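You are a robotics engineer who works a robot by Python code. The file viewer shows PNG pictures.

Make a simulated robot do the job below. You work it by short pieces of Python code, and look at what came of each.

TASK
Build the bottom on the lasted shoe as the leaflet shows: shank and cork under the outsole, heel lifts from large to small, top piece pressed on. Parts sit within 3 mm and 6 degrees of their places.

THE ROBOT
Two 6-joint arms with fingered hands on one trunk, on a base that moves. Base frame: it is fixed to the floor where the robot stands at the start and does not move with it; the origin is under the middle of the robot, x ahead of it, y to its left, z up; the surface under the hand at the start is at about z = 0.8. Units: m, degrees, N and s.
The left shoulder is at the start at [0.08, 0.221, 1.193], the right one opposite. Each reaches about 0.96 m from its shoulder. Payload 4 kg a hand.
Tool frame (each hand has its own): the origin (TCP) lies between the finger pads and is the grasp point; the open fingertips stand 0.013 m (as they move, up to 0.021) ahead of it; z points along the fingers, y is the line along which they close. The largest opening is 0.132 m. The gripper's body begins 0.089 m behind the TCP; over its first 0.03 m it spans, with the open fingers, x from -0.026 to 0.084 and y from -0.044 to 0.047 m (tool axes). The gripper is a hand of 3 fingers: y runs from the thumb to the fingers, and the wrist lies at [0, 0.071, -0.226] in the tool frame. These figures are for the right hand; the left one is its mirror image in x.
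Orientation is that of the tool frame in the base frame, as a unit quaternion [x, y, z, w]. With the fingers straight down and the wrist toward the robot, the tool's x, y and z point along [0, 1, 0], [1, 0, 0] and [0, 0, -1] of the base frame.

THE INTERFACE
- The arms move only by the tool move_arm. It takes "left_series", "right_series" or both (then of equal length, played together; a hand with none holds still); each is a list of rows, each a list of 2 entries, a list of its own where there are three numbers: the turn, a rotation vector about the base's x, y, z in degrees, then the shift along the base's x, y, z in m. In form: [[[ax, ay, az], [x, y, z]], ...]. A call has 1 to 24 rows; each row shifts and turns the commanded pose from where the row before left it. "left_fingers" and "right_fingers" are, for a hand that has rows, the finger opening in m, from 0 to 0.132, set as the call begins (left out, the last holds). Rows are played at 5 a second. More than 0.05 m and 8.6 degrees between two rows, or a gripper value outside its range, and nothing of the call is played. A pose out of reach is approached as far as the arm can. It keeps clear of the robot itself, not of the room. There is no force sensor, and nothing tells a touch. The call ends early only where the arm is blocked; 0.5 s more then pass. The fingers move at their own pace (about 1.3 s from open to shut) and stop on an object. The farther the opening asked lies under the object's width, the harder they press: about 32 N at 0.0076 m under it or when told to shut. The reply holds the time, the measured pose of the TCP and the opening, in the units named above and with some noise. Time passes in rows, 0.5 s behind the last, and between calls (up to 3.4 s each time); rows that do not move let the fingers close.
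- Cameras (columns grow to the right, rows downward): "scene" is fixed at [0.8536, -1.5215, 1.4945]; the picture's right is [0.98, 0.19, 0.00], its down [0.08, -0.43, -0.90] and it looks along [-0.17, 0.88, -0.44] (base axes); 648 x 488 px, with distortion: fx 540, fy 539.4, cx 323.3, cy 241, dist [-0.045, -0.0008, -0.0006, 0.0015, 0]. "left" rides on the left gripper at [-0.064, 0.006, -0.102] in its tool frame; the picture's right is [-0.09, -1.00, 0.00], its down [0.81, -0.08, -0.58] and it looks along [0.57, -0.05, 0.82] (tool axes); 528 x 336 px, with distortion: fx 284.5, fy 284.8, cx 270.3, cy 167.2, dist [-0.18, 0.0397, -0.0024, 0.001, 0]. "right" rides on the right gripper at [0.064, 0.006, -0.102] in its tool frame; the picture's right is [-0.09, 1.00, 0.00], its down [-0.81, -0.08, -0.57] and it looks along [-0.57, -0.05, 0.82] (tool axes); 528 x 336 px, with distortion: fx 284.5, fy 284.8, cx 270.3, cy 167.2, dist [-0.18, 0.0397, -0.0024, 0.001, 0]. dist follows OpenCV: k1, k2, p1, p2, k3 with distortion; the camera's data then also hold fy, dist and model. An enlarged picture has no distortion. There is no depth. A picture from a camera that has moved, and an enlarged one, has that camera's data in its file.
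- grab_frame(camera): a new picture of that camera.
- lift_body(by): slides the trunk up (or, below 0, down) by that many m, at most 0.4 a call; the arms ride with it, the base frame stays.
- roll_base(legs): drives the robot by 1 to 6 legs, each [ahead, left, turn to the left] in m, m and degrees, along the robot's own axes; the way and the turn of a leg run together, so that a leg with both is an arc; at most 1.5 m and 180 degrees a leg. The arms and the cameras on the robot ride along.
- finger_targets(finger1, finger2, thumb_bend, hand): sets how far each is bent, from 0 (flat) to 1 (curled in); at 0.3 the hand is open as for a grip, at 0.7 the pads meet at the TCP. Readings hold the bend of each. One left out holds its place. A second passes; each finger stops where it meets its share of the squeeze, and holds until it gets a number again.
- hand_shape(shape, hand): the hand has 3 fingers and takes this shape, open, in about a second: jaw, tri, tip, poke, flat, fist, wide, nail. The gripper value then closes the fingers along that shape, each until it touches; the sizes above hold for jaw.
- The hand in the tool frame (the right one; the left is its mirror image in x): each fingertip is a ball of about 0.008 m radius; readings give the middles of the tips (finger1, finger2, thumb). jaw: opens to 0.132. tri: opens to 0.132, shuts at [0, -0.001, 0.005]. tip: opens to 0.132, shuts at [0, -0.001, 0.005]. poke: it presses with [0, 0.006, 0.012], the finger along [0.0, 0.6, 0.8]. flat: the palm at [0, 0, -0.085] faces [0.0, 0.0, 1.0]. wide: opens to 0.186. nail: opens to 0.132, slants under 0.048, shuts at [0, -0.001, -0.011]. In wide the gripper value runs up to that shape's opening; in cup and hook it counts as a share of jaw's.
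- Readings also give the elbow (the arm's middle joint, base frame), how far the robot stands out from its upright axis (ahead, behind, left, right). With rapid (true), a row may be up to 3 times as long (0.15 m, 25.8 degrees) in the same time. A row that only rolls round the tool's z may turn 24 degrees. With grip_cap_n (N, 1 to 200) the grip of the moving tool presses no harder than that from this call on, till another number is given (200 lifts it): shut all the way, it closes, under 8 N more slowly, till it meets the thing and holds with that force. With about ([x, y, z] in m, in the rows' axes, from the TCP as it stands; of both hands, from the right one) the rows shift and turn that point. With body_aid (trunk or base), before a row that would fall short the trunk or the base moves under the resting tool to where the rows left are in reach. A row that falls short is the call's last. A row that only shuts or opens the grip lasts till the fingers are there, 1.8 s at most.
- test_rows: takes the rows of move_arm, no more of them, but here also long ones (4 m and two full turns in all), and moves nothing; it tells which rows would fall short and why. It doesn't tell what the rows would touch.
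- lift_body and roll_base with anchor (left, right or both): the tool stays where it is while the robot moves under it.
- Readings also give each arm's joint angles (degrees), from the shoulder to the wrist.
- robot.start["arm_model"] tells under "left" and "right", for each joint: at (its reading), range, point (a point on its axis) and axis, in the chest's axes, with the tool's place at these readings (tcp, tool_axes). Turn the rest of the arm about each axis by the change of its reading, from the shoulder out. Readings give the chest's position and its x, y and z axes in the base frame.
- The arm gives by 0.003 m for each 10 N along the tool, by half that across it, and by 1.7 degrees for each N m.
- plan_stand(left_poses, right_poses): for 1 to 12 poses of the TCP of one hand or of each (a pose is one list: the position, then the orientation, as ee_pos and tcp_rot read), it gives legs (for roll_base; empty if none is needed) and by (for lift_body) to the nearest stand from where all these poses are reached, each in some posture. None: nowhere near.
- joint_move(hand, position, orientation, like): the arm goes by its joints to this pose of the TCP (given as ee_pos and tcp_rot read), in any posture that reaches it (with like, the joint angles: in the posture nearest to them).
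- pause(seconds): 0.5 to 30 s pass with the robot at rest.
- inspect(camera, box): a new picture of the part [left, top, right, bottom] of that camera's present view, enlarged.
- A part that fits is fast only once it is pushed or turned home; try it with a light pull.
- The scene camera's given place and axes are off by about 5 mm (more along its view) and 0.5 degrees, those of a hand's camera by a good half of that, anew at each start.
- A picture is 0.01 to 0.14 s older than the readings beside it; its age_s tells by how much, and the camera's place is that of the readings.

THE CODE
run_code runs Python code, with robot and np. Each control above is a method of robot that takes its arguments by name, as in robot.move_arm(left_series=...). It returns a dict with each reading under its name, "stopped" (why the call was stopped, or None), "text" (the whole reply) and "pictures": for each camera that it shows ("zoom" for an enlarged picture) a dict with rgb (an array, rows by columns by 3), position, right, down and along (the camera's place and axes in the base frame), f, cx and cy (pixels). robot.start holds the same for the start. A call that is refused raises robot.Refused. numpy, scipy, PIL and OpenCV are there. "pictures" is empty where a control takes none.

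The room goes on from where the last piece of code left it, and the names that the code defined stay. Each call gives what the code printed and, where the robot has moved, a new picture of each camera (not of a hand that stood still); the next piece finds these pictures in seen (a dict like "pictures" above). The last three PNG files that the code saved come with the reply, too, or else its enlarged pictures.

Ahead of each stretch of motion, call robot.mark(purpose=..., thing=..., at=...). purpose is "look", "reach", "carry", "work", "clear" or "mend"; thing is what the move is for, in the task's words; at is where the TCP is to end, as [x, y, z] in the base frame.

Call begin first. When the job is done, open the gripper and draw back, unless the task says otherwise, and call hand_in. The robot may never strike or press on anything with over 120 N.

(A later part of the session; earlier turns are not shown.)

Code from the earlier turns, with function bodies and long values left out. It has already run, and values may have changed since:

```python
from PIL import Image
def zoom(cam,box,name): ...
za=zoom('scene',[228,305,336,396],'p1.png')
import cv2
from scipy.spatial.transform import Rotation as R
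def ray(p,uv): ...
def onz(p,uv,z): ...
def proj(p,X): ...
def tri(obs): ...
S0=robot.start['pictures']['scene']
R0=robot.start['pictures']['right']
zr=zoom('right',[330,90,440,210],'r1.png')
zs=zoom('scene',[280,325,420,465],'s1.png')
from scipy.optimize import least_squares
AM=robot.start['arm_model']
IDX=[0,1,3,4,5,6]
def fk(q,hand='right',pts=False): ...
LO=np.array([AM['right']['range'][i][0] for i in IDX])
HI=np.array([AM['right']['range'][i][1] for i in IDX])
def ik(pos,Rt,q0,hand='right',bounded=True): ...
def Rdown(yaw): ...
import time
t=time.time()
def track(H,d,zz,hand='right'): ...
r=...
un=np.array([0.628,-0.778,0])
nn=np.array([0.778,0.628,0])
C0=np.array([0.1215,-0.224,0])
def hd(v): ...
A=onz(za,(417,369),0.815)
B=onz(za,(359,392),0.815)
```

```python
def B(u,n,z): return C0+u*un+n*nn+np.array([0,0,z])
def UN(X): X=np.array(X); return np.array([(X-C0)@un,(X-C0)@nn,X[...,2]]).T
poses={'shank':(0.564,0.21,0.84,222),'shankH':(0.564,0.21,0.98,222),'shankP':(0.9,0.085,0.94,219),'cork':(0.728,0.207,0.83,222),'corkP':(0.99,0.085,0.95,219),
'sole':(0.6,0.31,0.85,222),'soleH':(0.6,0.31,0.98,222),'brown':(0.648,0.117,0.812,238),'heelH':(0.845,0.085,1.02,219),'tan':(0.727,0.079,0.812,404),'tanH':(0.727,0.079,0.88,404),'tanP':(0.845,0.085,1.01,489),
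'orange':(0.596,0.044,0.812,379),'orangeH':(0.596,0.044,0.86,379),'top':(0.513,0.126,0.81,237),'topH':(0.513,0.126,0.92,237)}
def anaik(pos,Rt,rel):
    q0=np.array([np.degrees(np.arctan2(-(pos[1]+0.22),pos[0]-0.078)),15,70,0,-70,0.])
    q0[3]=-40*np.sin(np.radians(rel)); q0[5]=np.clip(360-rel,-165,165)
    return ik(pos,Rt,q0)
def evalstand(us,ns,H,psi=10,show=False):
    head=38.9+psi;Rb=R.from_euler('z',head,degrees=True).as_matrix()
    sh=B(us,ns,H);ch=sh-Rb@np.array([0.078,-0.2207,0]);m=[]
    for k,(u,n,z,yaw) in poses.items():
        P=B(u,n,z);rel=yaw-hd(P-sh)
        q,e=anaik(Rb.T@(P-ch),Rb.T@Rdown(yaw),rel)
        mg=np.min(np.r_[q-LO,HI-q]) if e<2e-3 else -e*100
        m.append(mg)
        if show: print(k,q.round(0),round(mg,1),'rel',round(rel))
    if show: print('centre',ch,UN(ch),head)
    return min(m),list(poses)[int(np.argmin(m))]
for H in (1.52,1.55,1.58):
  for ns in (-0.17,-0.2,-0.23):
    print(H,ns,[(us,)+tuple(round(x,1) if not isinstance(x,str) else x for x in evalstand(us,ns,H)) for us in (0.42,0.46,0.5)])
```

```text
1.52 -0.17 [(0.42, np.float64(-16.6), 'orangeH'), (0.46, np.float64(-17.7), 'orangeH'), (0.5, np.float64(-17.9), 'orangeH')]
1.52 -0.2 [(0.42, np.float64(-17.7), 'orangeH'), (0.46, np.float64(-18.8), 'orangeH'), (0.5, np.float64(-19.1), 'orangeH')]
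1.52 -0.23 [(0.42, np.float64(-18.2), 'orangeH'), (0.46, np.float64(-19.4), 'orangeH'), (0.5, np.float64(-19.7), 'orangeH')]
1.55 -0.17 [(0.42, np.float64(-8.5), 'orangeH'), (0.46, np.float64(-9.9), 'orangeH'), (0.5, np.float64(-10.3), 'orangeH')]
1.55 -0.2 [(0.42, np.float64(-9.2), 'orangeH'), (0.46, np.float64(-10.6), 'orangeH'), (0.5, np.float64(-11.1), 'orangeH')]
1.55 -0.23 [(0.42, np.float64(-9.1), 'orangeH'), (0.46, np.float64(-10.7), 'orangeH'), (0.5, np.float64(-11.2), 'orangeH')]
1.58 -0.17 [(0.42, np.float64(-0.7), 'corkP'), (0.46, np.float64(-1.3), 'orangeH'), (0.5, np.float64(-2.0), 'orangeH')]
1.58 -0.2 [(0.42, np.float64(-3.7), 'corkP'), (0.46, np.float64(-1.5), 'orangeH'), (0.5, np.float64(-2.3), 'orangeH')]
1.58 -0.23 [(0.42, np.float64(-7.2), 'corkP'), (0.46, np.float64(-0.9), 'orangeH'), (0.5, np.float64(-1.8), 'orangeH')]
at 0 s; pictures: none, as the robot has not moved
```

```python
poses.pop('orangeH');poses.pop('tanH')
for H in (1.54,1.56,1.58):
  for ns in (-0.19,-0.22,-0.25):
    print(H,ns,[(us,)+tuple(round(float(x),1) if not isinstance(x,str) else x for x in evalstand(us,ns,H)) for us in (0.44,0.47,0.5,0.53)])
evalstand(0.49,-0.23,1.57,10,True)
# base outline from the scene picture
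zq=zoom('scene',[95,325,255,445],'base.png')
```

```text
1.54 -0.19 [(0.44, 1.0, 'orange'), (0.47, 0.4, 'orange'), (0.5, 0.1, 'orange'), (0.53, 0.2, 'orange')]
1.54 -0.22 [(0.44, 1.3, 'orange'), (0.47, 0.7, 'orange'), (0.5, 0.3, 'orange'), (0.53, 0.3, 'orange')]
1.54 -0.25 [(0.44, 2.2, 'orange'), (0.47, 1.4, 'orange'), (0.5, 1.0, 'orange'), (0.53, 1.0, 'orange')]
1.56 -0.19 [(0.44, 4.8, 'orange'), (0.47, 4.1, 'orange'), (0.5, 3.8, 'orange'), (0.53, 2.9, 'shankH')]
1.56 -0.22 [(0.44, 5.3, 'orange'), (0.47, 4.5, 'orange'), (0.5, 4.1, 'orange'), (0.53, 2.3, 'shankH')]
1.56 -0.25 [(0.44, 6.3, 'orange'), (0.47, 5.5, 'orange'), (0.5, 5.0, 'orange'), (0.53, 1.9, 'shankH')]
1.58 -0.19 [(0.44, 8.8, 'orange'), (0.47, 8.0, 'orange'), (0.5, 7.6, 'orange'), (0.53, 3.4, 'shankH')]
1.58 -0.22 [(0.44, -0.3, 'corkP'), (0.47, 8.6, 'orange'), (0.5, 8.1, 'orange'), (0.53, 2.8, 'shankH')]
1.58 -0.25 [(0.44, -4.1, 'corkP'), (0.47, 9.9, 'orange'), (0.5, 7.4, 'shankH'), (0.53, 2.3, 'shankH')]
shank [ 22.   3.  70.  17. -36. 155.] 17.1 rel 193
shankH [ 22.  -1.  99.  11. -60. 163.] 9.3 rel 193
shankP [ 69.  16.  72.  36. -69. 113.] 37.7 rel 233
cork [ 43.  15.  53.  36. -40. 121.] 50.7 rel 212
corkP [ 74.  31.  50.  39. -66. 104.] 33.0 rel 238
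sole [ 24.  23.  45.  21. -31. 149.] 23.3 rel 195
soleH [ 24.  16.  78.  13. -56. 160.] 12.3 rel 195
brown [ 43.  -2.  71.  41. -50. 106.] 64.1 rel 224
heelH [ 66.   8.  95.  33. -80. 125.] 35.2 rel 229
tan [ 41.  19.  44. -23. -96. -32.] 18.7 rel 403
tanP [  52.    7.   95.  -30.  -75. -131.] 40.4 rel 499
orange [  31.    3.   65.   -1. -109.   -1.] 6.5 rel 361
top [ 19.  -8.  77.  30. -36. 134.] 38.1 rel 202
topH [ 19. -13. 101.  21. -53. 145.] 26.5 rel 202
centre [ 0.0327 -0.6634  1.57  ] [ 0.286 -0.345  1.57 ] 48.9
base.png (488, 648, 3) {'position': array([ 0.8536, -1.5215,  1.4945]), 'right': array([0.9811, 0.1934, 0.    ]), 'down': array([ 0.0846, -0.429 , -0.8993]), 'along': array([-0.1739,  0.8823, -0.4373]), 'f': 2132.1, 'cx': 918.0, 'cy': -333.1, 'age_s': 0.092}
at 0 s; pictures: base.png
```

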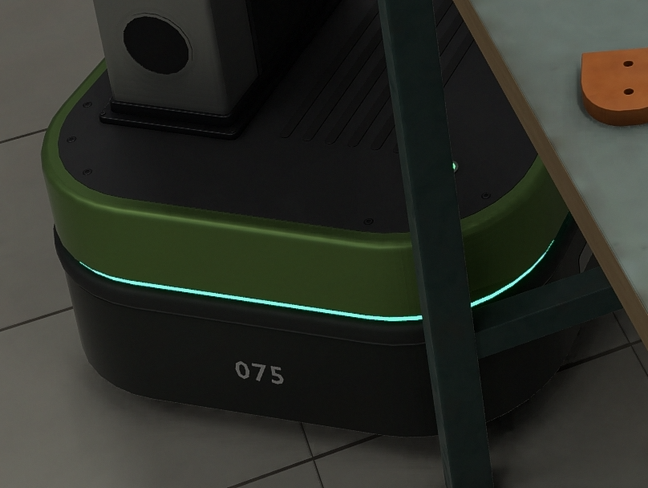

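```python
def leg(p0,h0,p1,h1):
    th=np.radians(h1-h0);d=R.from_euler('z',-h0,degrees=True).as_matrix()[:2,:2]@(np.array(p1)-np.array(p0))
    if abs(th)>1e-6:
        V=np.array([[np.sin(th),-(1-np.cos(th))],[1-np.cos(th),np.sin(th)]])/th;d=np.linalg.solve(V,d)
    return [float(d[0]),float(d[1]),float(h1-h0)]
tgt=B(0.28,-0.35,0)[:2]
legs=[[-0.33,-0.11,0],leg([-0.33,-0.11],0,tgt,48)]
print(tgt,legs)
robot.mark(purpose='reach',thing='shank',at=B(0.564,0.21,0.95).tolist())
r=robot.roll_base(legs=legs)
print(r['text'])
```

```text
[ 0.025  -0.6616] [[-0.33, -0.11, 0], [0.10295748760377628, -0.6677114745287882, 48.0]]
clock: 5.4
left_ee_pos: [-0.1024, -0.1635, 0.6628]
left_tcp_rot: [0.347, 0.905, 0.223, -0.105]
left_grip_width: 0.1321
left_shape: jaw
left_bend: [0.3, 0.3, 0.3]
left_fingertips: [[-0.0117, 0.0738, 0.0051], [0.0124, 0.0741, 0.0045], [0.0003, -0.0748, 0.004]]
left_joint angles: [33.2, -22.9, 0.0, 127.9, -28.3, -110.6, -34.8]
left_elbow: [-0.0986, -0.5605, 0.835]
right_ee_pos: [0.3678, -0.6565, 1.3147]
right_tcp_rot: [0.358, 0.934, 0.001, -0.002]
right_grip_width: 0.1318
right_shape: jaw
right_bend: [0.3, 0.3, 0.3]
right_fingertips: [[0.0125, 0.0745, 0.005], [-0.0118, 0.0741, 0.0054], [0.0001, -0.0754, 0.0039]]
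right_joint angles: [7.6, 90.3, 0.0, 122.7, 5.1, 107.2, -4.3]
right_elbow: [0.5294, -0.5054, 1.2344]
trunk travel left (down, up): [-0.446, 0.394]
robot x, y, heading: [0.0232, -0.6628, 48.2]
stands out: [0.53, 0.29, 0.446, 0.329]
chest position: [0.0299, -0.6597, 1.1936]
chest axes: [[0.6681, 0.7441, -0.0021], [-0.7441, 0.6681, 0.002], [0.0029, 0.0002, 1.0]]
at 5 s; pictures: scene, right, left
```

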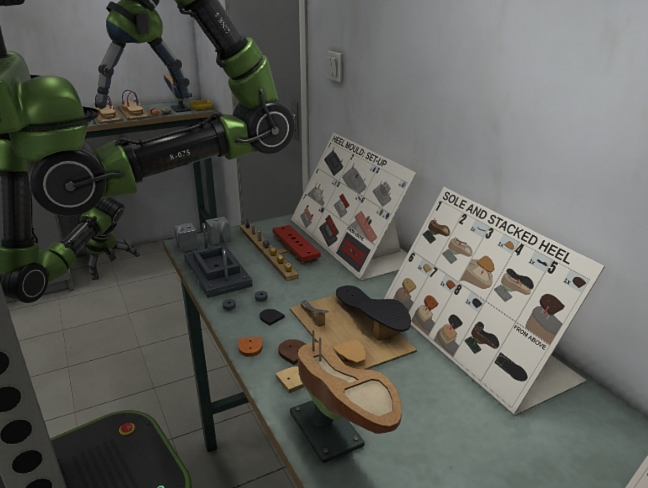

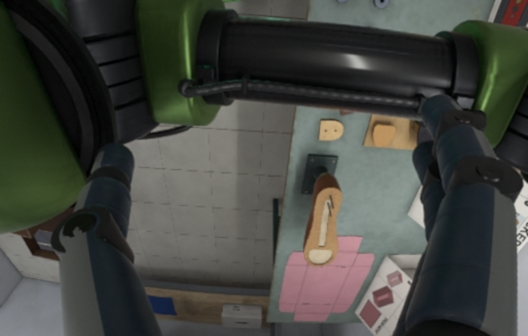

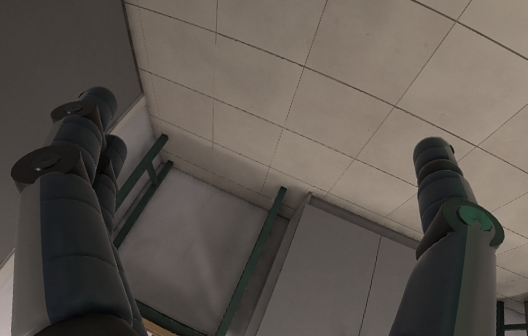

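```python
print(type(seen['right']),seen['right'].keys())
v1a=zoom('right',[275,170,375,270],'v1a.png')
v1b=zoom('right',[305,100,425,165],'v1b.png')
sh1=zoom('scene',[292,330,400,411],'sh1.png')
```

```text
<class 'dict'> dict_keys(['position', 'right', 'down', 'along', 'f', 'cx', 'cy', 'fy', 'dist', 'model', 'age_s', 'rgb'])
v1a.png (335, 528, 3) {'position': array([ 0.3261, -0.6095,  1.4163]), 'right': array([ 0.7341,  0.6791, -0.0021]), 'down': array([ 0.5567, -0.6   ,  0.5746]), 'along': array([ 0.389 , -0.4231, -0.8184]), 'f': 902.5, 'cx': 81.6, 'cy': -9.0, 'age_s': 0.017}
v1b.png (335, 528, 3) {'position': array([ 0.3261, -0.6095,  1.4163]), 'right': array([ 0.7341,  0.6791, -0.0021]), 'down': array([ 0.5567, -0.6   ,  0.5746]), 'along': array([ 0.389 , -0.4231, -0.8184]), 'f': 1152.9, 'cx': -141.0, 'cy': 316.2, 'age_s': 0.017}
sh1.png (488, 648, 3) {'position': array([ 0.8536, -1.5215,  1.4945]), 'right': array([0.9811, 0.1934, 0.    ]), 'down': array([ 0.0846, -0.429 , -0.8993]), 'along': array([-0.1739,  0.8823, -0.4373]), 'f': 3212.6, 'cx': 188.8, 'cy': -530.8, 'age_s': 0.071}
at 5 s; pictures: v1a.png, v1b.png, sh1.png
```

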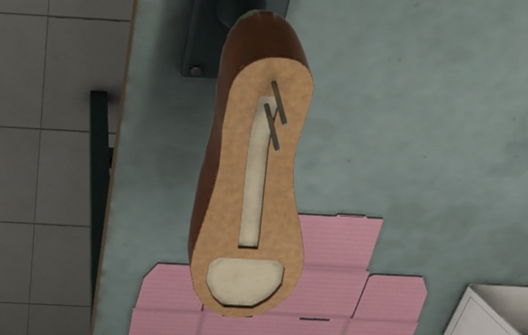

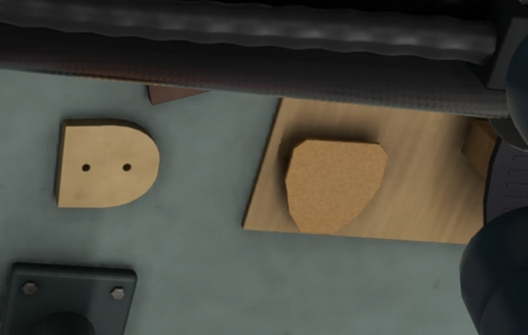

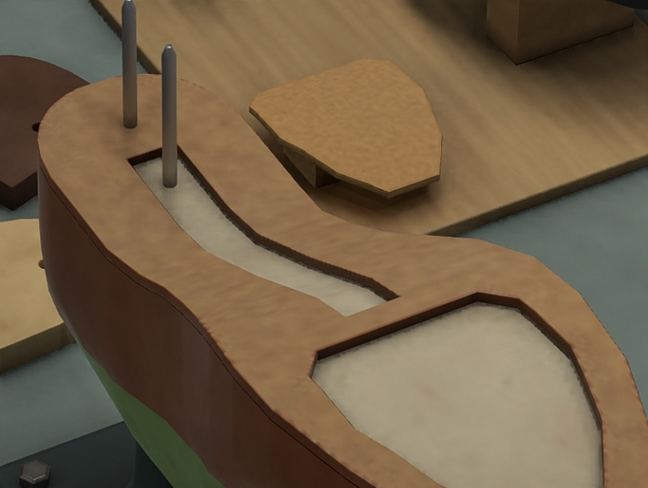

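```python
def T(name,obs):
    X,e=tri(obs);print(name,X,UN(X),np.round(np.array(e)*1000,1));return X
T('rear top',[(v1a,(284,123)),(za,(491,132))])
T('rear base',[(v1a,(274,83)),(sh1,(130,124))])
T('front top',[(v1a,(277,149)),(sh1,(169,46))])
T('front base',[(v1a,(267,105)),(sh1,(170,184))])
T('slot end far',[(v1a,(258,249)),(sh1,(399,297))])
T('slot heel near',[(v1a,(259,95)),(sh1,(127,158))])
T('cork rec near',[(v1a,(213,257)),(sh1,(316,351))])
T('cork rec far',[(v1a,(279,259)),(sh1,(476,293))])
T('tan hole',[(v1b,(86,167)),(za,(359,392))])
T('cork corner',[(v1b,(300,233)),(sh1,(390,191))])
T('cork corner',[(v1b,(329,234)),(sh1,(439,176))])
T('cork corner',[(v1b,(303,140)),(sh1,(258,93))])
T('board corner',[(v1b,(245,226)),(sh1,(380,250))])
T('bolt',[(v1b,(29,289)),(zs,(143,290))])
print(robot.test_rows.__doc__)
```

```text
rear top [ 0.6985 -0.8196  0.9856] [0.8258 0.0749 0.9856] [0.2 0.2]
rear base [ 0.6992 -0.8202  0.9448] [0.8266 0.075  0.9448] [0.4 0.4]
front top [ 0.7134 -0.8381  0.9855] [0.8495 0.0749 0.9855] [0.2 0.2]
front base [ 0.7143 -0.8386  0.9409] [0.8504 0.0752 0.9409] [0.5 0.5]
slot end far [ 0.7864 -0.9175  0.9799] [0.9571 0.0818 0.9799] [0.6 0.6]
slot heel near [ 0.701  -0.8345  0.9441] [0.8389 0.0674 0.9441] [0.1 0.1]
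cork rec near [ 0.7689 -0.9444  0.9821] [0.967  0.0513 0.9821] [1.3 1.3]
cork rec far [ 0.8047 -0.9136  0.9811] [0.9655 0.0985 0.9811] [1. 1.]
tan hole [ 0.6349 -0.7513  0.8183] [0.7327 0.0683 0.8183] [0.1 0.1]
cork corner [ 0.7561 -0.6913  0.829 ] [0.7621 0.2003 0.829 ] [0.4 0.4]
cork corner [ 0.7703 -0.6799  0.8282] [0.7622 0.2185 0.8282] [0.7 0.7]
cork corner [ 0.7052 -0.6539  0.8324] [0.701  0.1841 0.8324] [1.4 1.4]
board corner [ 0.7486 -0.7099  0.8129] [0.7719 0.1827 0.8129] [9. 9.]
bolt [ 0.6716 -0.83    0.8222] [0.8169 0.0474 0.8222] [0.1 0.1]
None
at 5 s; pictures: none, as the robot has not moved
```

```python
st=r
def chest(st):
    return np.array(st['chest position']),np.array(st['chest axes']).T
def qnow(st): a=st['right_joint angles']; return np.array([a[i] for i in IDX])
def ikw(P,Rw,q0,st):
    c,Rc=chest(st);return ik(Rc.T@(np.array(P)-c),Rc.T@Rw,q0)
def fkw(q,st,pts=False):
    c,Rc=chest(st);o=fk(q,pts=True)
    return (Rc@o[0]+c,Rc@o[1],o[2]@Rc.T+c) if pts else (Rc@o[0]+c,Rc@o[1])
def q7(q): return [float(x) for x in (q[0],q[1],0,q[2],q[3],q[4],q[5])]
st=robot.lift_body(by=0.365)
print(st['text'])
P1=B(0.88,0.12,1.12);R1=R.from_rotvec(nn*np.radians(-15)).as_matrix()@Rdown(219)
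print(R1[:,2]@un)
if R1[:,2]@un<0: R1=R.from_rotvec(nn*np.radians(15)).as_matrix()@Rdown(219)
q1,e=ikw(P1,R1,np.array([60,10,100,30,-85,125.]),st);print(q1,e)
q0=qnow(st)
for t in np.linspace(0,1,9):
    p,Rm,pts=fkw(q0+(q1-q0)*t,st,True);print(round(t,2),UN(p),UN(pts[2]),UN(pts[4]))
```

```text
clock: 10.4
left_ee_pos: [-0.104, -0.1637, 1.0269]
left_tcp_rot: [0.347, 0.905, 0.224, -0.104]
left_grip_width: 0.1321
left_shape: jaw
left_bend: [0.3, 0.3, 0.3]
left_fingertips: [[-0.0117, 0.0738, 0.0051], [0.0124, 0.0741, 0.0045], [0.0003, -0.0748, 0.004]]
left_joint angles: [33.2, -22.9, 0.0, 128.2, -28.4, -110.9, -35.0]
left_elbow: [-0.1039, -0.562, 1.1947]
right_ee_pos: [0.3658, -0.6557, 1.6791]
right_tcp_rot: [0.358, 0.934, -0.001, 0.0]
right_grip_width: 0.1318
right_shape: jaw
right_bend: [0.3, 0.3, 0.3]
right_fingertips: [[0.0125, 0.0745, 0.005], [-0.0118, 0.0741, 0.0054], [0.0001, -0.0754, 0.0039]]
right_joint angles: [7.7, 90.5, 0.0, 122.5, 5.2, 107.2, -4.4]
right_elbow: [0.5278, -0.5078, 1.5956]
trunk travel left (down, up): [-0.811, 0.029]
robot x, y, heading: [0.0227, -0.6625, 48.1]
stands out: [0.53, 0.29, 0.447, 0.328]
chest position: [0.0276, -0.6581, 1.5553]
chest axes: [[0.6686, 0.7436, -0.0017], [-0.7436, 0.6686, 0.0001], [0.0012, 0.0011, 1.0]]
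0.25873410293564114
[ 59.1177  13.5973 106.3892  21.5993 -83.1707 129.0661] 9.47204845504369e-11
0.0 [ 0.49   -0.0834  1.6786] [0.4749 0.1407 1.5966] [ 0.4788 -0.0137  1.9042]
0.12 [ 0.5408 -0.1358  1.7259] [0.517  0.1411 1.5335] [0.5093 0.052  1.8659]
0.25 [ 0.5877 -0.1277  1.8187] [0.5569 0.1263 1.471 ] [0.553  0.1061 1.8145]
0.38 [ 0.6517 -0.0367  1.8965] [0.5909 0.0975 1.4108] [0.606  0.1443 1.7515]
0.5 [0.7465 0.1083 1.8928] [0.6153 0.0571 1.3547] [0.6634 0.1635 1.6785]
0.62 [0.8574 0.2406 1.7731] [0.6277 0.0079 1.3043] [0.7194 0.1623 1.5978]
0.75 [0.9419 0.2948 1.5573] [ 0.6261 -0.0463  1.2608] [0.7681 0.1411 1.5122]
0.88 [0.9546 0.2457 1.3129] [ 0.61   -0.1014  1.2257] [0.8037 0.1021 1.4245]
1.0 [0.8797 0.12   1.12  ] [ 0.5799 -0.1533  1.1998] [0.8214 0.0493 1.3379]
at 10 s; pictures: scene, right, left
```

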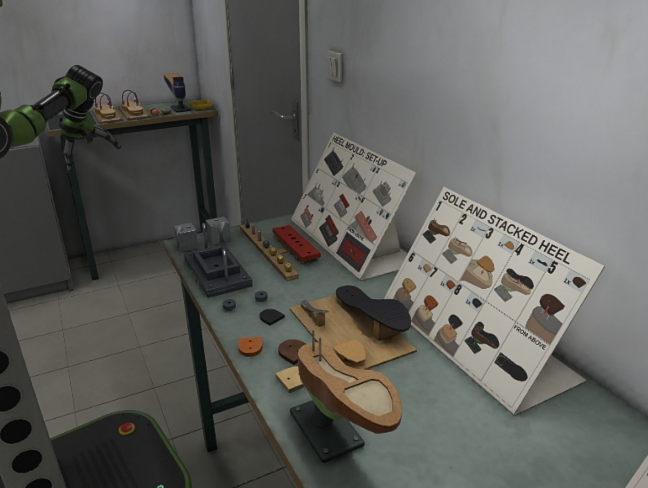

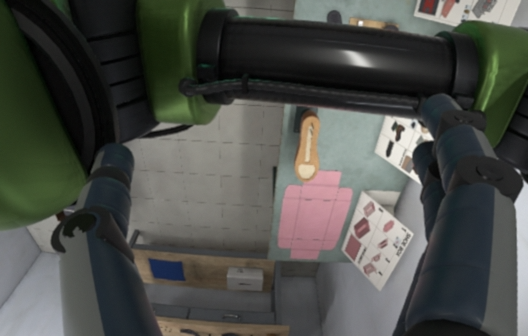

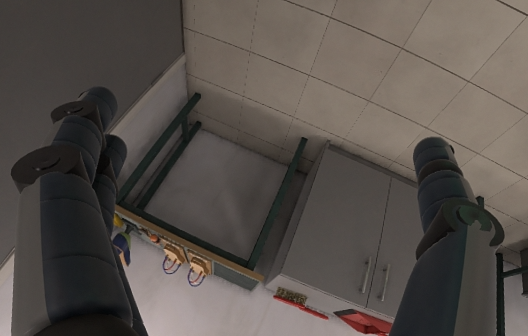

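```python
def quat(Rm): return R.from_matrix(Rm).as_quat().tolist()
def short(st):
    print('t',st['clock'],'stopped',st['stopped'],'UN',UN(np.array(st['right_ee_pos'])),'rot',R.from_quat(st['right_tcp_rot']).as_matrix()[:,2].round(4),'yaw',round(hd(R.from_quat(st['right_tcp_rot']).as_matrix()[:,1])%360,2),'grip',st['right_grip_width'],'q',qnow(st),'H',st['chest position'][2])
    print('   tips',st['right_fingertips'],st['right_bend'],'|',st['text'].split('\n')[0][:300] if not st['text'].startswith('clock') else '')
try:
    st=robot.joint_move(hand='right',position=P1.tolist(),orientation=quat(R1),like=q7(q1))
    short(st);print(st['text'])
except robot.Refused as ex:
    print('refused',ex)
```

```text
t 17.0 stopped None UN [0.8795 0.1204 1.1186] rot [ 0.1605 -0.2022 -0.9661] yaw 218.82 grip 0.1318 q [ 59.2  13.4 106.6  21.6 -83.  129.2] H 1.5558
   tips [[0.0125, 0.0745, 0.005], [-0.0118, 0.0741, 0.0054], [0.0001, -0.0754, 0.0039]] [0.3, 0.3, 0.3] | 
clock: 17.0
left_ee_pos: [-0.1022, -0.1636, 1.0301]
left_tcp_rot: [0.348, 0.905, 0.223, -0.106]
left_grip_width: 0.1321
left_shape: jaw
left_bend: [0.3, 0.3, 0.3]
left_fingertips: [[-0.0117, 0.0738, 0.0051], [0.0124, 0.0741, 0.0045], [0.0003, -0.0748, 0.004]]
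left_joint angles: [33.0, -22.7, 0.0, 128.3, -28.5, -111.2, -35.0]
left_elbow: [-0.1042, -0.5601, 1.1955]
right_ee_pos: [0.7677, -0.8328, 1.1186]
right_tcp_rot: [0.894, -0.428, 0.117, 0.057]
right_grip_width: 0.1318
right_shape: jaw
right_bend: [0.3, 0.3, 0.3]
right_fingertips: [[0.0125, 0.0745, 0.005], [-0.0118, 0.0741, 0.0054], [0.0001, -0.0754, 0.0039]]
right_joint angles: [59.2, 13.4, 0.0, 106.6, 21.6, -83.0, 129.2]
right_elbow: [0.3624, -0.7671, 1.2006]
trunk travel left (down, up): [-0.811, 0.029]
robot x, y, heading: [0.0227, -0.6625, 48.1]
stands out: [0.453, 0.29, 0.446, 0.722]
chest position: [0.0289, -0.6585, 1.5558]
chest axes: [[0.6686, 0.7436, -0.001], [-0.7436, 0.6686, 0.0009], [0.0013, 0.0002, 1.0]]
at 17 s; pictures: scene, right
```

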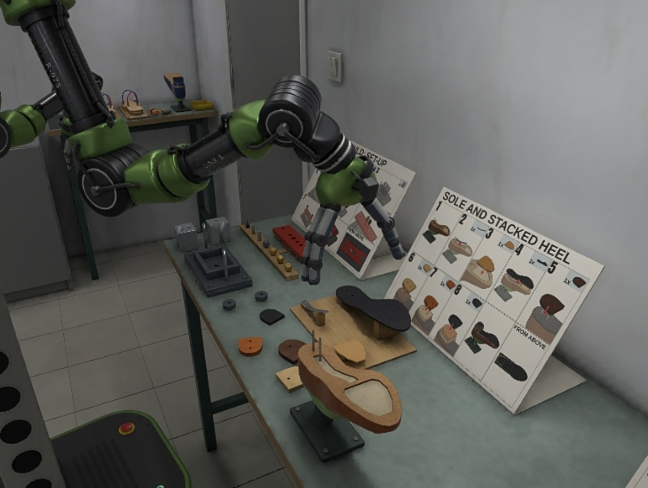

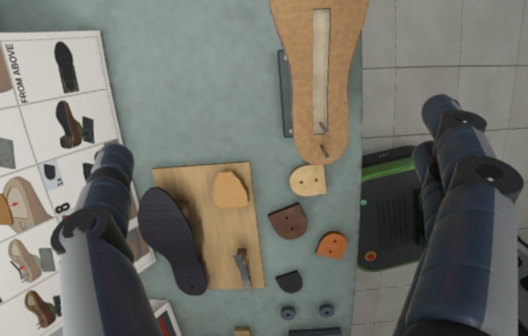

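```python
def zq_(cam,box):
    return robot.inspect(camera=cam,box=box)['pictures']['zoom']
ps=[]
for i in range(6):
    g=robot.grab_frame(camera='right');p=g['pictures']['right'];print(g.get('clock'),g.get('right_ee_pos'),g.get('right_tcp_rot'),p['position'],p['along'])
print(g.keys())
g=robot.inspect(camera='right',box=[270,0,370,100]);print(g.keys(),g['text'])
v2a=zoom('right',[265,95,385,171],'v2a.png')
v2b=zoom('right',[260,150,380,226],'v2b.png')
v2c=zoom('right',[180,230,300,306],'v2c.png')
```

```text
None None None [ 0.7853 -0.8637  1.2336] [-0.172   0.2991 -0.9386]
None None None [ 0.7853 -0.8637  1.2336] [-0.172   0.2991 -0.9386]
None None None [ 0.7853 -0.8637  1.2336] [-0.172   0.2991 -0.9386]
None None None [ 0.7853 -0.8637  1.2336] [-0.172   0.2991 -0.9386]
None None None [ 0.7853 -0.8637  1.2336] [-0.172   0.2991 -0.9386]
None None None [ 0.7853 -0.8637  1.2336] [-0.172   0.2991 -0.9386]
dict_keys(['stopped', 'text', 'taken', 'pictures'])
dict_keys(['stopped', 'text', '2.93 times; it has an f, cx and cy of its own', 'pictures']) 2.93 times; it has an f, cx and cy of its own
v2a.png (335, 528, 3) {'position': array([ 0.7853, -0.8637,  1.2336]), 'right': array([-0.8315, -0.555 , -0.0245]), 'down': array([-0.5283,  0.7762,  0.3442]), 'along': array([-0.172 ,  0.2991, -0.9386]), 'f': 1205.1, 'cx': 22.4, 'cy': 317.4, 'age_s': 0.016}
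v2b.png (335, 528, 3) {'position': array([ 0.7853, -0.8637,  1.2336]), 'right': array([-0.8315, -0.555 , -0.0245]), 'down': array([-0.5283,  0.7762,  0.3442]), 'along': array([-0.172 ,  0.2991, -0.9386]), 'f': 1210.1, 'cx': 44.3, 'cy': 74.8, 'age_s': 0.016}
v2c.png (335, 528, 3) {'position': array([ 0.7853, -0.8637,  1.2336]), 'right': array([-0.8315, -0.555 , -0.0245]), 'down': array([-0.5283,  0.7762,  0.3442]), 'along': array([-0.172 ,  0.2991, -0.9386]), 'f': 1114.1, 'cx': 392.9, 'cy': -248.6, 'age_s': 0.016}
at 17 s; pictures: v2a.png, v2b.png, v2c.png
```

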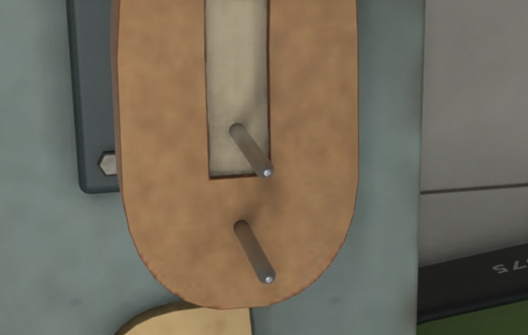

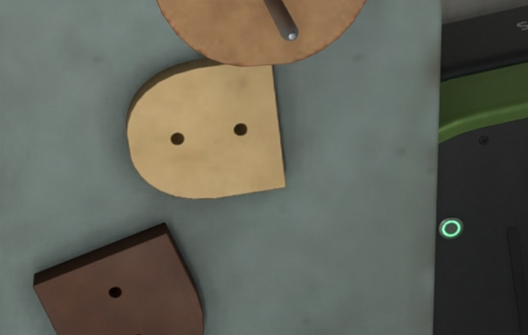

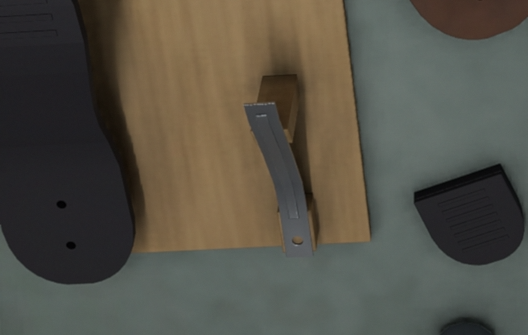

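```python
ST={}
def mosaic(cam,region=None,tw=None,F=None):
    W,H=(528,336) if cam!='scene' else (648,488)
    if region is None: region=[0,0,W,H]
    if tw is None: tw=104 if cam!='scene' else 112
    th=tw*H/W
    nx=max(1,int(np.ceil((region[2]-region[0]-tw)/(tw*0.9)))+1);ny=max(1,int(np.ceil((region[3]-region[1]-th)/(th*0.88)))+1)
    tiles=[]
    for y in np.linspace(region[1],max(region[1],region[3]-th),ny):
        for x in np.linspace(region[0],max(region[0],region[2]-tw),nx):
            tiles.append(zq_(cam,[int(x),int(y),min(W,int(x+tw)),min(H,int(y+th))]))
    if F is None: F=1400 if cam!='scene' else 3100
    x0=min((-.5-t['cx'])/t['f'] for t in tiles);x1=max((t['rgb'].shape[1]-t['cx'])/t['f'] for t in tiles)
    y0=min((-.5-t['cy'])/t['f'] for t in tiles);y1=max((t['rgb'].shape[0]-t['cy'])/t['f'] for t in tiles)
    cx,cy=round(-x0*F),round(-y0*F);w,h=int((x1-x0)*F)+1,int((y1-y0)*F)+1
    acc=np.zeros((h,w,3),np.float32);ws=np.zeros((h,w),np.float32)
    for t in tiles:
        s=F/t['f'];M=np.array([[s,0,cx-s*t['cx']],[0,s,cy-s*t['cy']]])
        hh,ww=t['rgb'].shape[:2]
        a0=max(0,int(M[0,2])-1);b0=max(0,int(M[1,2])-1);a1=min(w,int(M[0,2]+s*ww)+2);b1=min(h,int(M[1,2]+s*hh)+2)
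        M[0,2]-=a0;M[1,2]-=b0
        wx=np.minimum(np.arange(ww)+1,ww-np.arange(ww));wy=np.minimum(np.arange(hh)+1,hh-np.arange(hh))
        wt=np.minimum(np.minimum.outer(wy,wx),30).astype(np.float32)
        wi=cv2.warpAffine(wt,M,(a1-a0,b1-b0))
        acc[b0:b1,a0:a1]+=cv2.warpAffine(t['rgb'].astype(np.float32),M,(a1-a0,b1-b0),flags=cv2.INTER_CUBIC,borderMode=cv2.BORDER_REPLICATE)*wi[...,None];ws[b0:b1,a0:a1]+=wi
    img=np.clip(acc/np.maximum(ws,1e-6)[...,None],0,255).astype(np.uint8)
    t=tiles[0]
    return dict(rgb=img,position=t['position'],right=t['right'],down=t['down'],along=t['along'],f=F,cx=cx,cy=cy,cam=cam,ntiles=len(tiles))
def snap(name,region=None,tw=None):
    t=time.time();m=mosaic('right',region,tw);m['tcp']=np.array(st['right_ee_pos']);m['st']={k:v for k,v in st.items() if k not in('pictures','text')}
    ST[name]=m;print(name,m['rgb'].shape,m['ntiles'],round(time.time()-t,1),'s');return m
def show(p,box,name,scale=None,gamma=1.0,pts=None,grid=True,lines=None):
    x0,y0,x1,y1=[int(v) for v in box];img=p['rgb']
    if scale is None: scale=min(1100/(x1-x0),900/(y1-y0))
    M=np.array([[scale,0,-x0*scale],[0,scale,-y0*scale]],float)
    o=cv2.warpAffine(img,M,(int((x1-x0)*scale),int((y1-y0)*scale)),flags=cv2.INTER_CUBIC if scale>=1 else cv2.INTER_AREA)
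    if gamma!=1: o=(255*(o/255.)**gamma).astype(np.uint8)
    o=np.ascontiguousarray(o)
    if grid:
        stp=[s for s in (10,20,50,100,200,500) if s*scale>=55][0]
        for x in range((x0//stp+1)*stp,x1,stp):
            X=int(round((x-x0)*scale));cv2.line(o,(X,0),(X,8),(255,255,0),1);cv2.putText(o,str(x),(X-14,20),0,0.38,(255,255,0),1)
        for y in range((y0//stp+1)*stp,y1,stp):
            Y=int(round((y-y0)*scale));cv2.line(o,(0,Y),(8,Y),(255,255,0),1);cv2.putText(o,str(y),(10,Y+4),0,0.38,(255,255,0),1)
    cols=[(255,0,0),(0,255,255),(0,255,0),(255,0,255)]
    if lines is not None:
        for i,L in enumerate(lines):
            Q=np.round((np.array(L)-[x0,y0])*scale*16).astype(np.int32);cv2.polylines(o,[Q],False,cols[i%4],1,cv2.LINE_AA,4)
    if pts is not None:
        for q in np.atleast_2d(pts):
            cv2.drawMarker(o,(int(round((q[0]-x0)*scale)),int(round((q[1]-y0)*scale))),(0,255,0),cv2.MARKER_CROSS,9,1)
    if name: Image.fromarray(o).save(name)
    return o
m=snap('v2',[100,0,400,336])
t=time.time();SC=mosaic('scene',[225,275,425,470]);ST['sc0']=SC;print(SC['rgb'].shape,time.time()-t)
show(m,[0,0,m['rgb'].shape[1],m['rgb'].shape[0]],'a.png')
show(SC,[0,0,SC['rgb'].shape[1],SC['rgb'].shape[0]],'b.png')
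h=zoom('scene',[280,150,420,300],'hand.png')
```

```text
v2 (1914, 1768, 3) 24 13.2 s
(1137, 1176, 3) 5.181260824203491
hand.png (488, 648, 3) {'position': array([ 0.8536, -1.5215,  1.4945]), 'right': array([0.9811, 0.1934, 0.    ]), 'down': array([ 0.0846, -0.429 , -0.8993]), 'along': array([-0.1739,  0.8823, -0.4373]), 'f': 1750.5, 'cx': 237.3, 'cy': 295.7, 'age_s': 0.07}
at 17 s; pictures: a.png, b.png, hand.png
```

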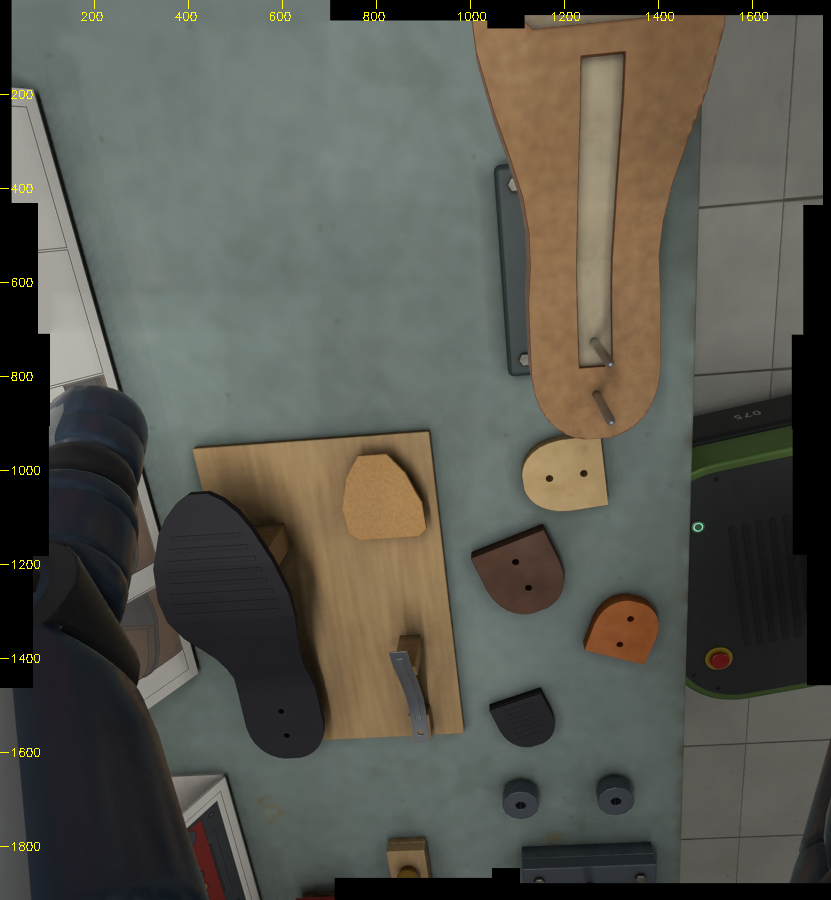

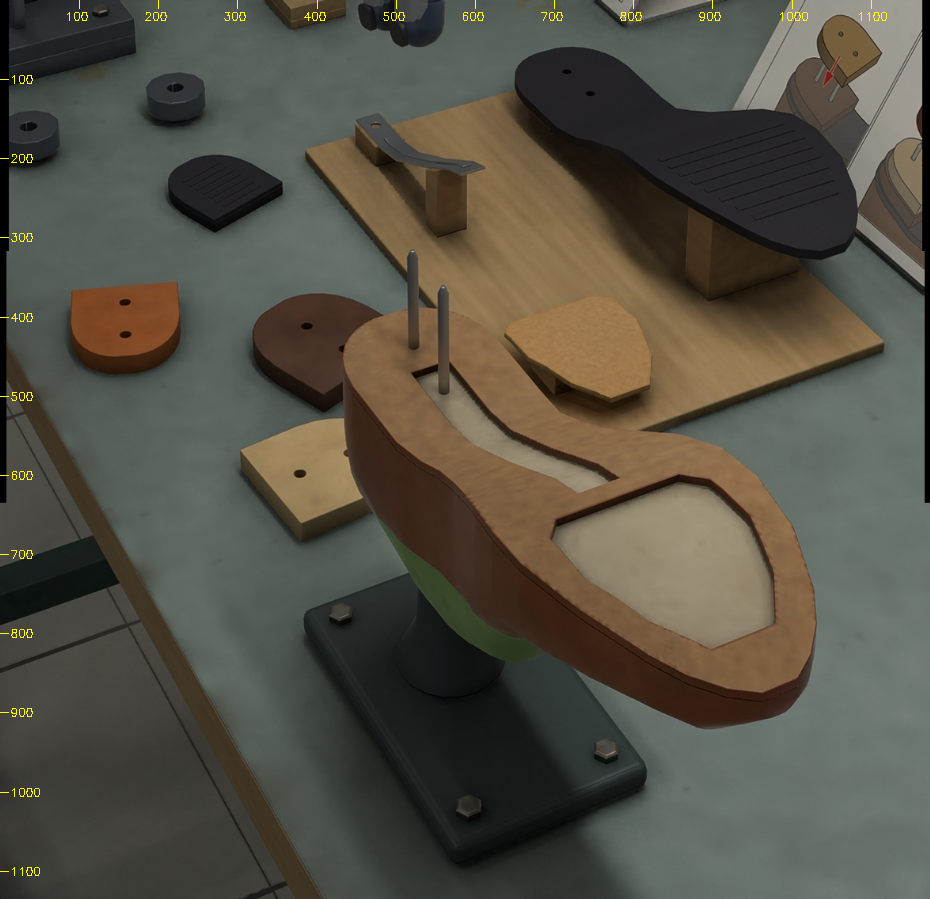

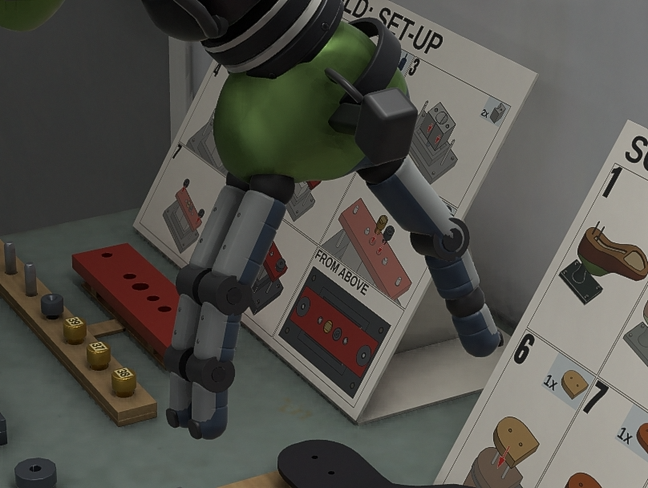

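```python
def blob(p,uv,r=14,dark=True,frac=0.5):
    x,y=int(round(uv[0])),int(round(uv[1]));g=cv2.GaussianBlur(p['rgb'][y-r:y+r+1,x-r:x+r+1].astype(np.float32).mean(2),(0,0),0.8)
    if not dark: g=255-g
    bg=np.median(np.r_[g[0],g[-1],g[:,0],g[:,-1]]);c=g[r//2:-(r//2),r//2:-(r//2)];lo=np.percentile(c,3)
    G=cv2.resize(g,None,fx=4,fy=4,interpolation=cv2.INTER_CUBIC)
    mk=(G<lo+(bg-lo)*frac).astype(np.uint8)
    cs,_=cv2.findContours(mk,cv2.RETR_EXTERNAL,cv2.CHAIN_APPROX_NONE)
    cs=[c for c in cs if len(c)>12]
    c=min(cs,key=lambda c:np.linalg.norm(c.reshape(-1,2).mean(0)-4*r)-0.02*len(c))
    (ex,ey),(a,b),an=cv2.fitEllipse(cv2.convexHull(c))
    return np.array([(ex+.5)/4-.5+x-r,(ey+.5)/4-.5+y-r]),(a/4,b/4)
def sheet(items,name,r=30,s=4,gamma=0.7,cols=5):
    ims=[]
    for lab,p,uv in items:
        x,y=int(round(uv[0])),int(round(uv[1]))
        o=show(p,[x-r,y-r,x+r,y+r],None,scale=s,gamma=gamma,pts=[uv],grid=False)
        cv2.putText(o,'%s %.1f,%.1f'%(lab,uv[0],uv[1]),(3,12),0,0.4,(255,255,0),1);o[-1]=255;o[:,-1]=255;ims.append(o)
    while len(ims)%cols: ims.append(np.zeros_like(ims[0]))
    Image.fromarray(np.vstack([np.hstack(ims[i:i+cols]) for i in range(0,len(ims),cols)])).save(name)
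OBS={}
def add(stn,name,uv,refine=None,r=14):
    if refine=='dark': uv,sz=blob(ST[stn],uv,r)
    elif refine=='bright': uv,sz=blob(ST[stn],uv,r,dark=False)
    OBS.setdefault(name,{})[stn]=np.array(uv,float)
def check(stn,name,**k): sheet([(n,ST[stn],o[stn]) for n,o in OBS.items() if stn in o],name,**k)
for n,uv in dict(tanR=(1169,1018),tanF=(1242,1007),brF=(1097,1196),brR=(1124,1251),orR=(1341,1317),orF=(1319,1371),soF=(598,1513),soR=(610,1564)).items(): add('v2',n,uv,'dark',16)
for n,uv in dict(pinF=(1298,775),pinR=(1301,897),shH=(894,1559),shTa=(829,1388),shTb=(866,1386),shHa=(879,1579),shHb=(913,1577),slHa=(1232,783),slHb=(1304,779),slTa=(1237,117),slTb=(1331,108),bdA=(412,954),bdC=(986,1557),tanA=(1293,1073),topA=(1040,1503),topB=(1151,1470),orA=(1243,1376),orB=(1372,1410)).items(): add('v2',n,uv)
for n,uv in dict(tanF=(379,598),brR=(388,412),orR=(158,422),orF=(158,382),soF=(746,118),soR=(716,90)).items(): add('sc0',n,uv,'dark',14)
for n,uv in dict(pinF=(560,363),pinR=(521,318),shH=(475,158),shTa=(612,211),shTb=(581,220),shHa=(481,143),shHb=(450,152),slHa=(567,458),slHb=(519,471),slTa=(783,602),bdA=(1117,433),bdC=(386,193),tanA=(304,570),topA=(357,232),topB=(271,281),orA=(225,357),orB=(89,367)).items(): add('sc0',n,uv)
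check('v2','a.png',r=25,s=4,cols=6);check('sc0','b.png',r=25,s=4,cols=6)
```

```text
at 17 s; pictures: a.png, b.png
```

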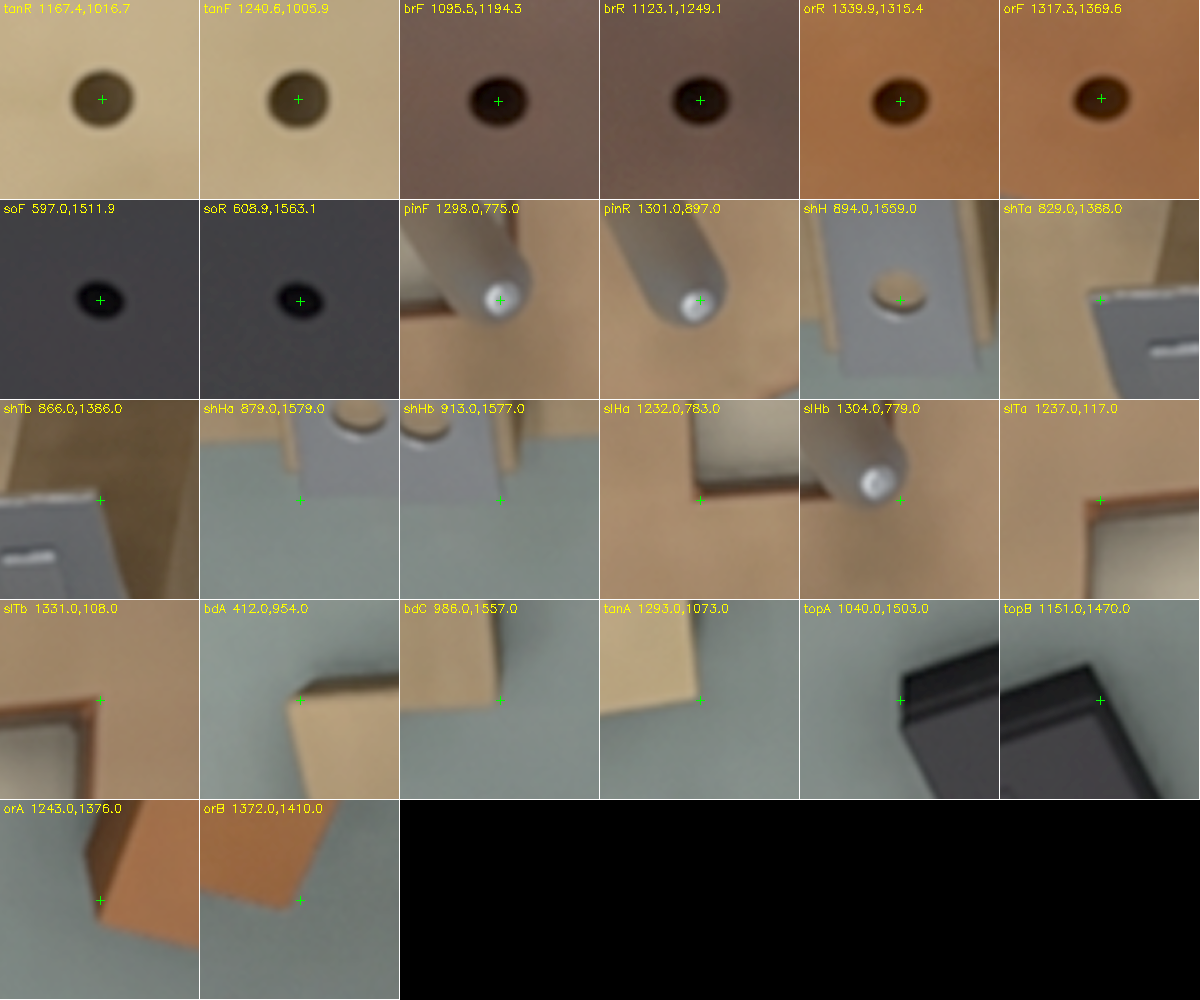

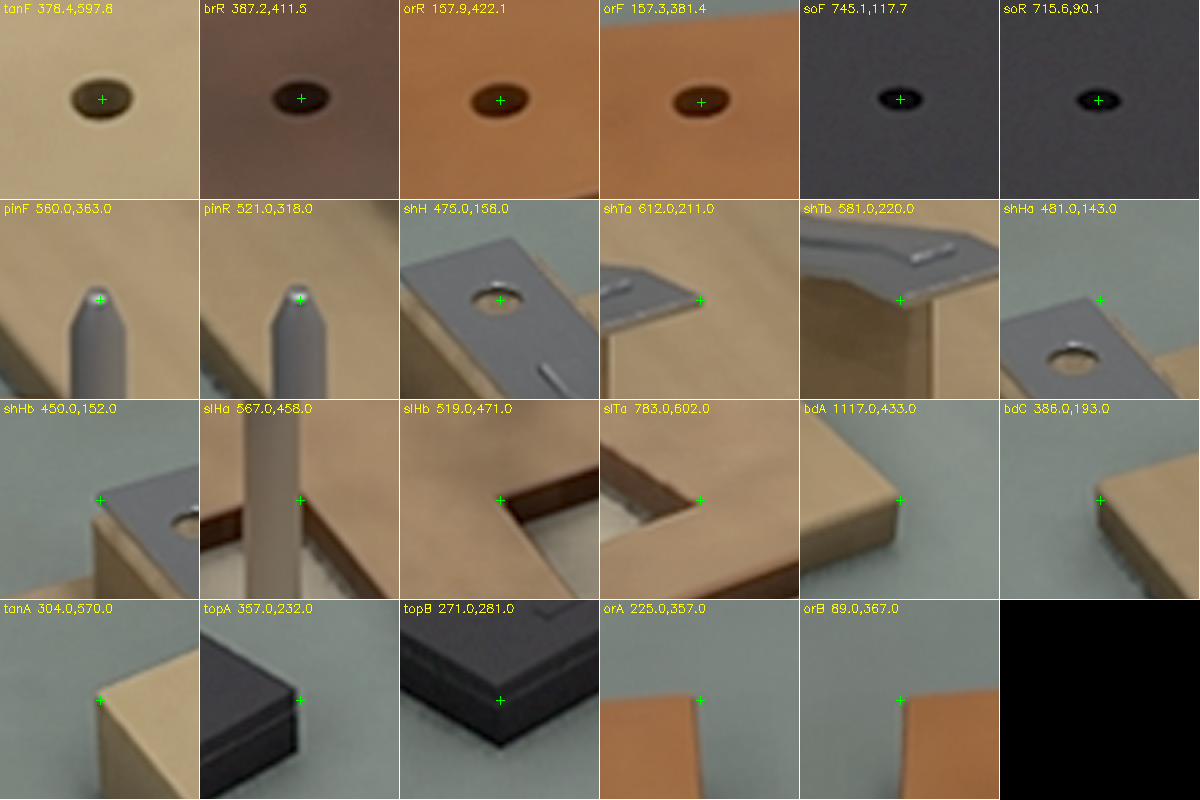

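```python
for n,uv in dict(pinF=(1298.4,774.5),pinR=(1300.3,898.2),shH=(893.7,1557.5),shTa=(826.2,1386.5),shTb=(865.3,1384.3),shHa=(879,1578),shHb=(913.5,1577),slHa=(1230.3,782.5),slTa=(1233.5,117.7),slTb=(1330.5,107.8),bdA=(408.7,954.7),bdC=(985.5,1558),tanA=(1292.3,1072.7),topA=(1040.7,1509.7),topB=(1150.5,1472.5),orA=(1243,1381),orB=(1368.7,1412)).items(): add('v2',n,uv)
for n,uv in dict(pinF=(559.6,362),pinR=(520.7,316.7),shH=(474.4,157.3),shTa=(612.2,210.7),shTb=(581,220),shHa=(478,142),shHb=(449.5,151.3),slHb=(519.3,471),slTa=(783,603),bdA=(1116.5,432.3),bdC=(385.3,189.7),tanA=(303.5,568.5),topA=(356,229.7),topB=(271,276.7),orA=(223.5,355.7),orB=(90,366.7)).items(): add('sc0',n,uv)
del OBS['slHb']['v2'];del OBS['slHa']['sc0']
for k,p,tcp,grp in [('v1a',v1a,[0.3678,-0.6565,1.3147],'v1'),('v1b',v1b,[0.3678,-0.6565,1.3147],'v1'),('v0',zr,[0.2297,-0.2513,1.3152],'v0')]:
    ST[k]=dict(p,cam='right',tcp=np.array(tcp),grp=grp)
add('v1b','tanF',(86,167),'dark',10);add('v1b','tanR',(127,167),'dark',10);add('v0','orF',(277,227),'dark',7);add('v0','orR',(282,244),'dark',7)
add('v1a','pinF',(277,149));add('v1a','pinR',(284.5,123));add('v1a','slTa',(258,249));add('v1a','slTb',(238,248));add('v1b','tanA',(65,125))
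add('v0','topB',(312,161));add('v0','topA',(344,126));add('v0','orB',(250,224));add('v0','orA',(299,210))
sheet([(n,ST[s],o[s]) for s in('v1a','v1b','v0') for n,o in OBS.items() if s in o],'a.png',r=12,s=8,cols=6)
```

```text
at 17 s; pictures: a.png
```

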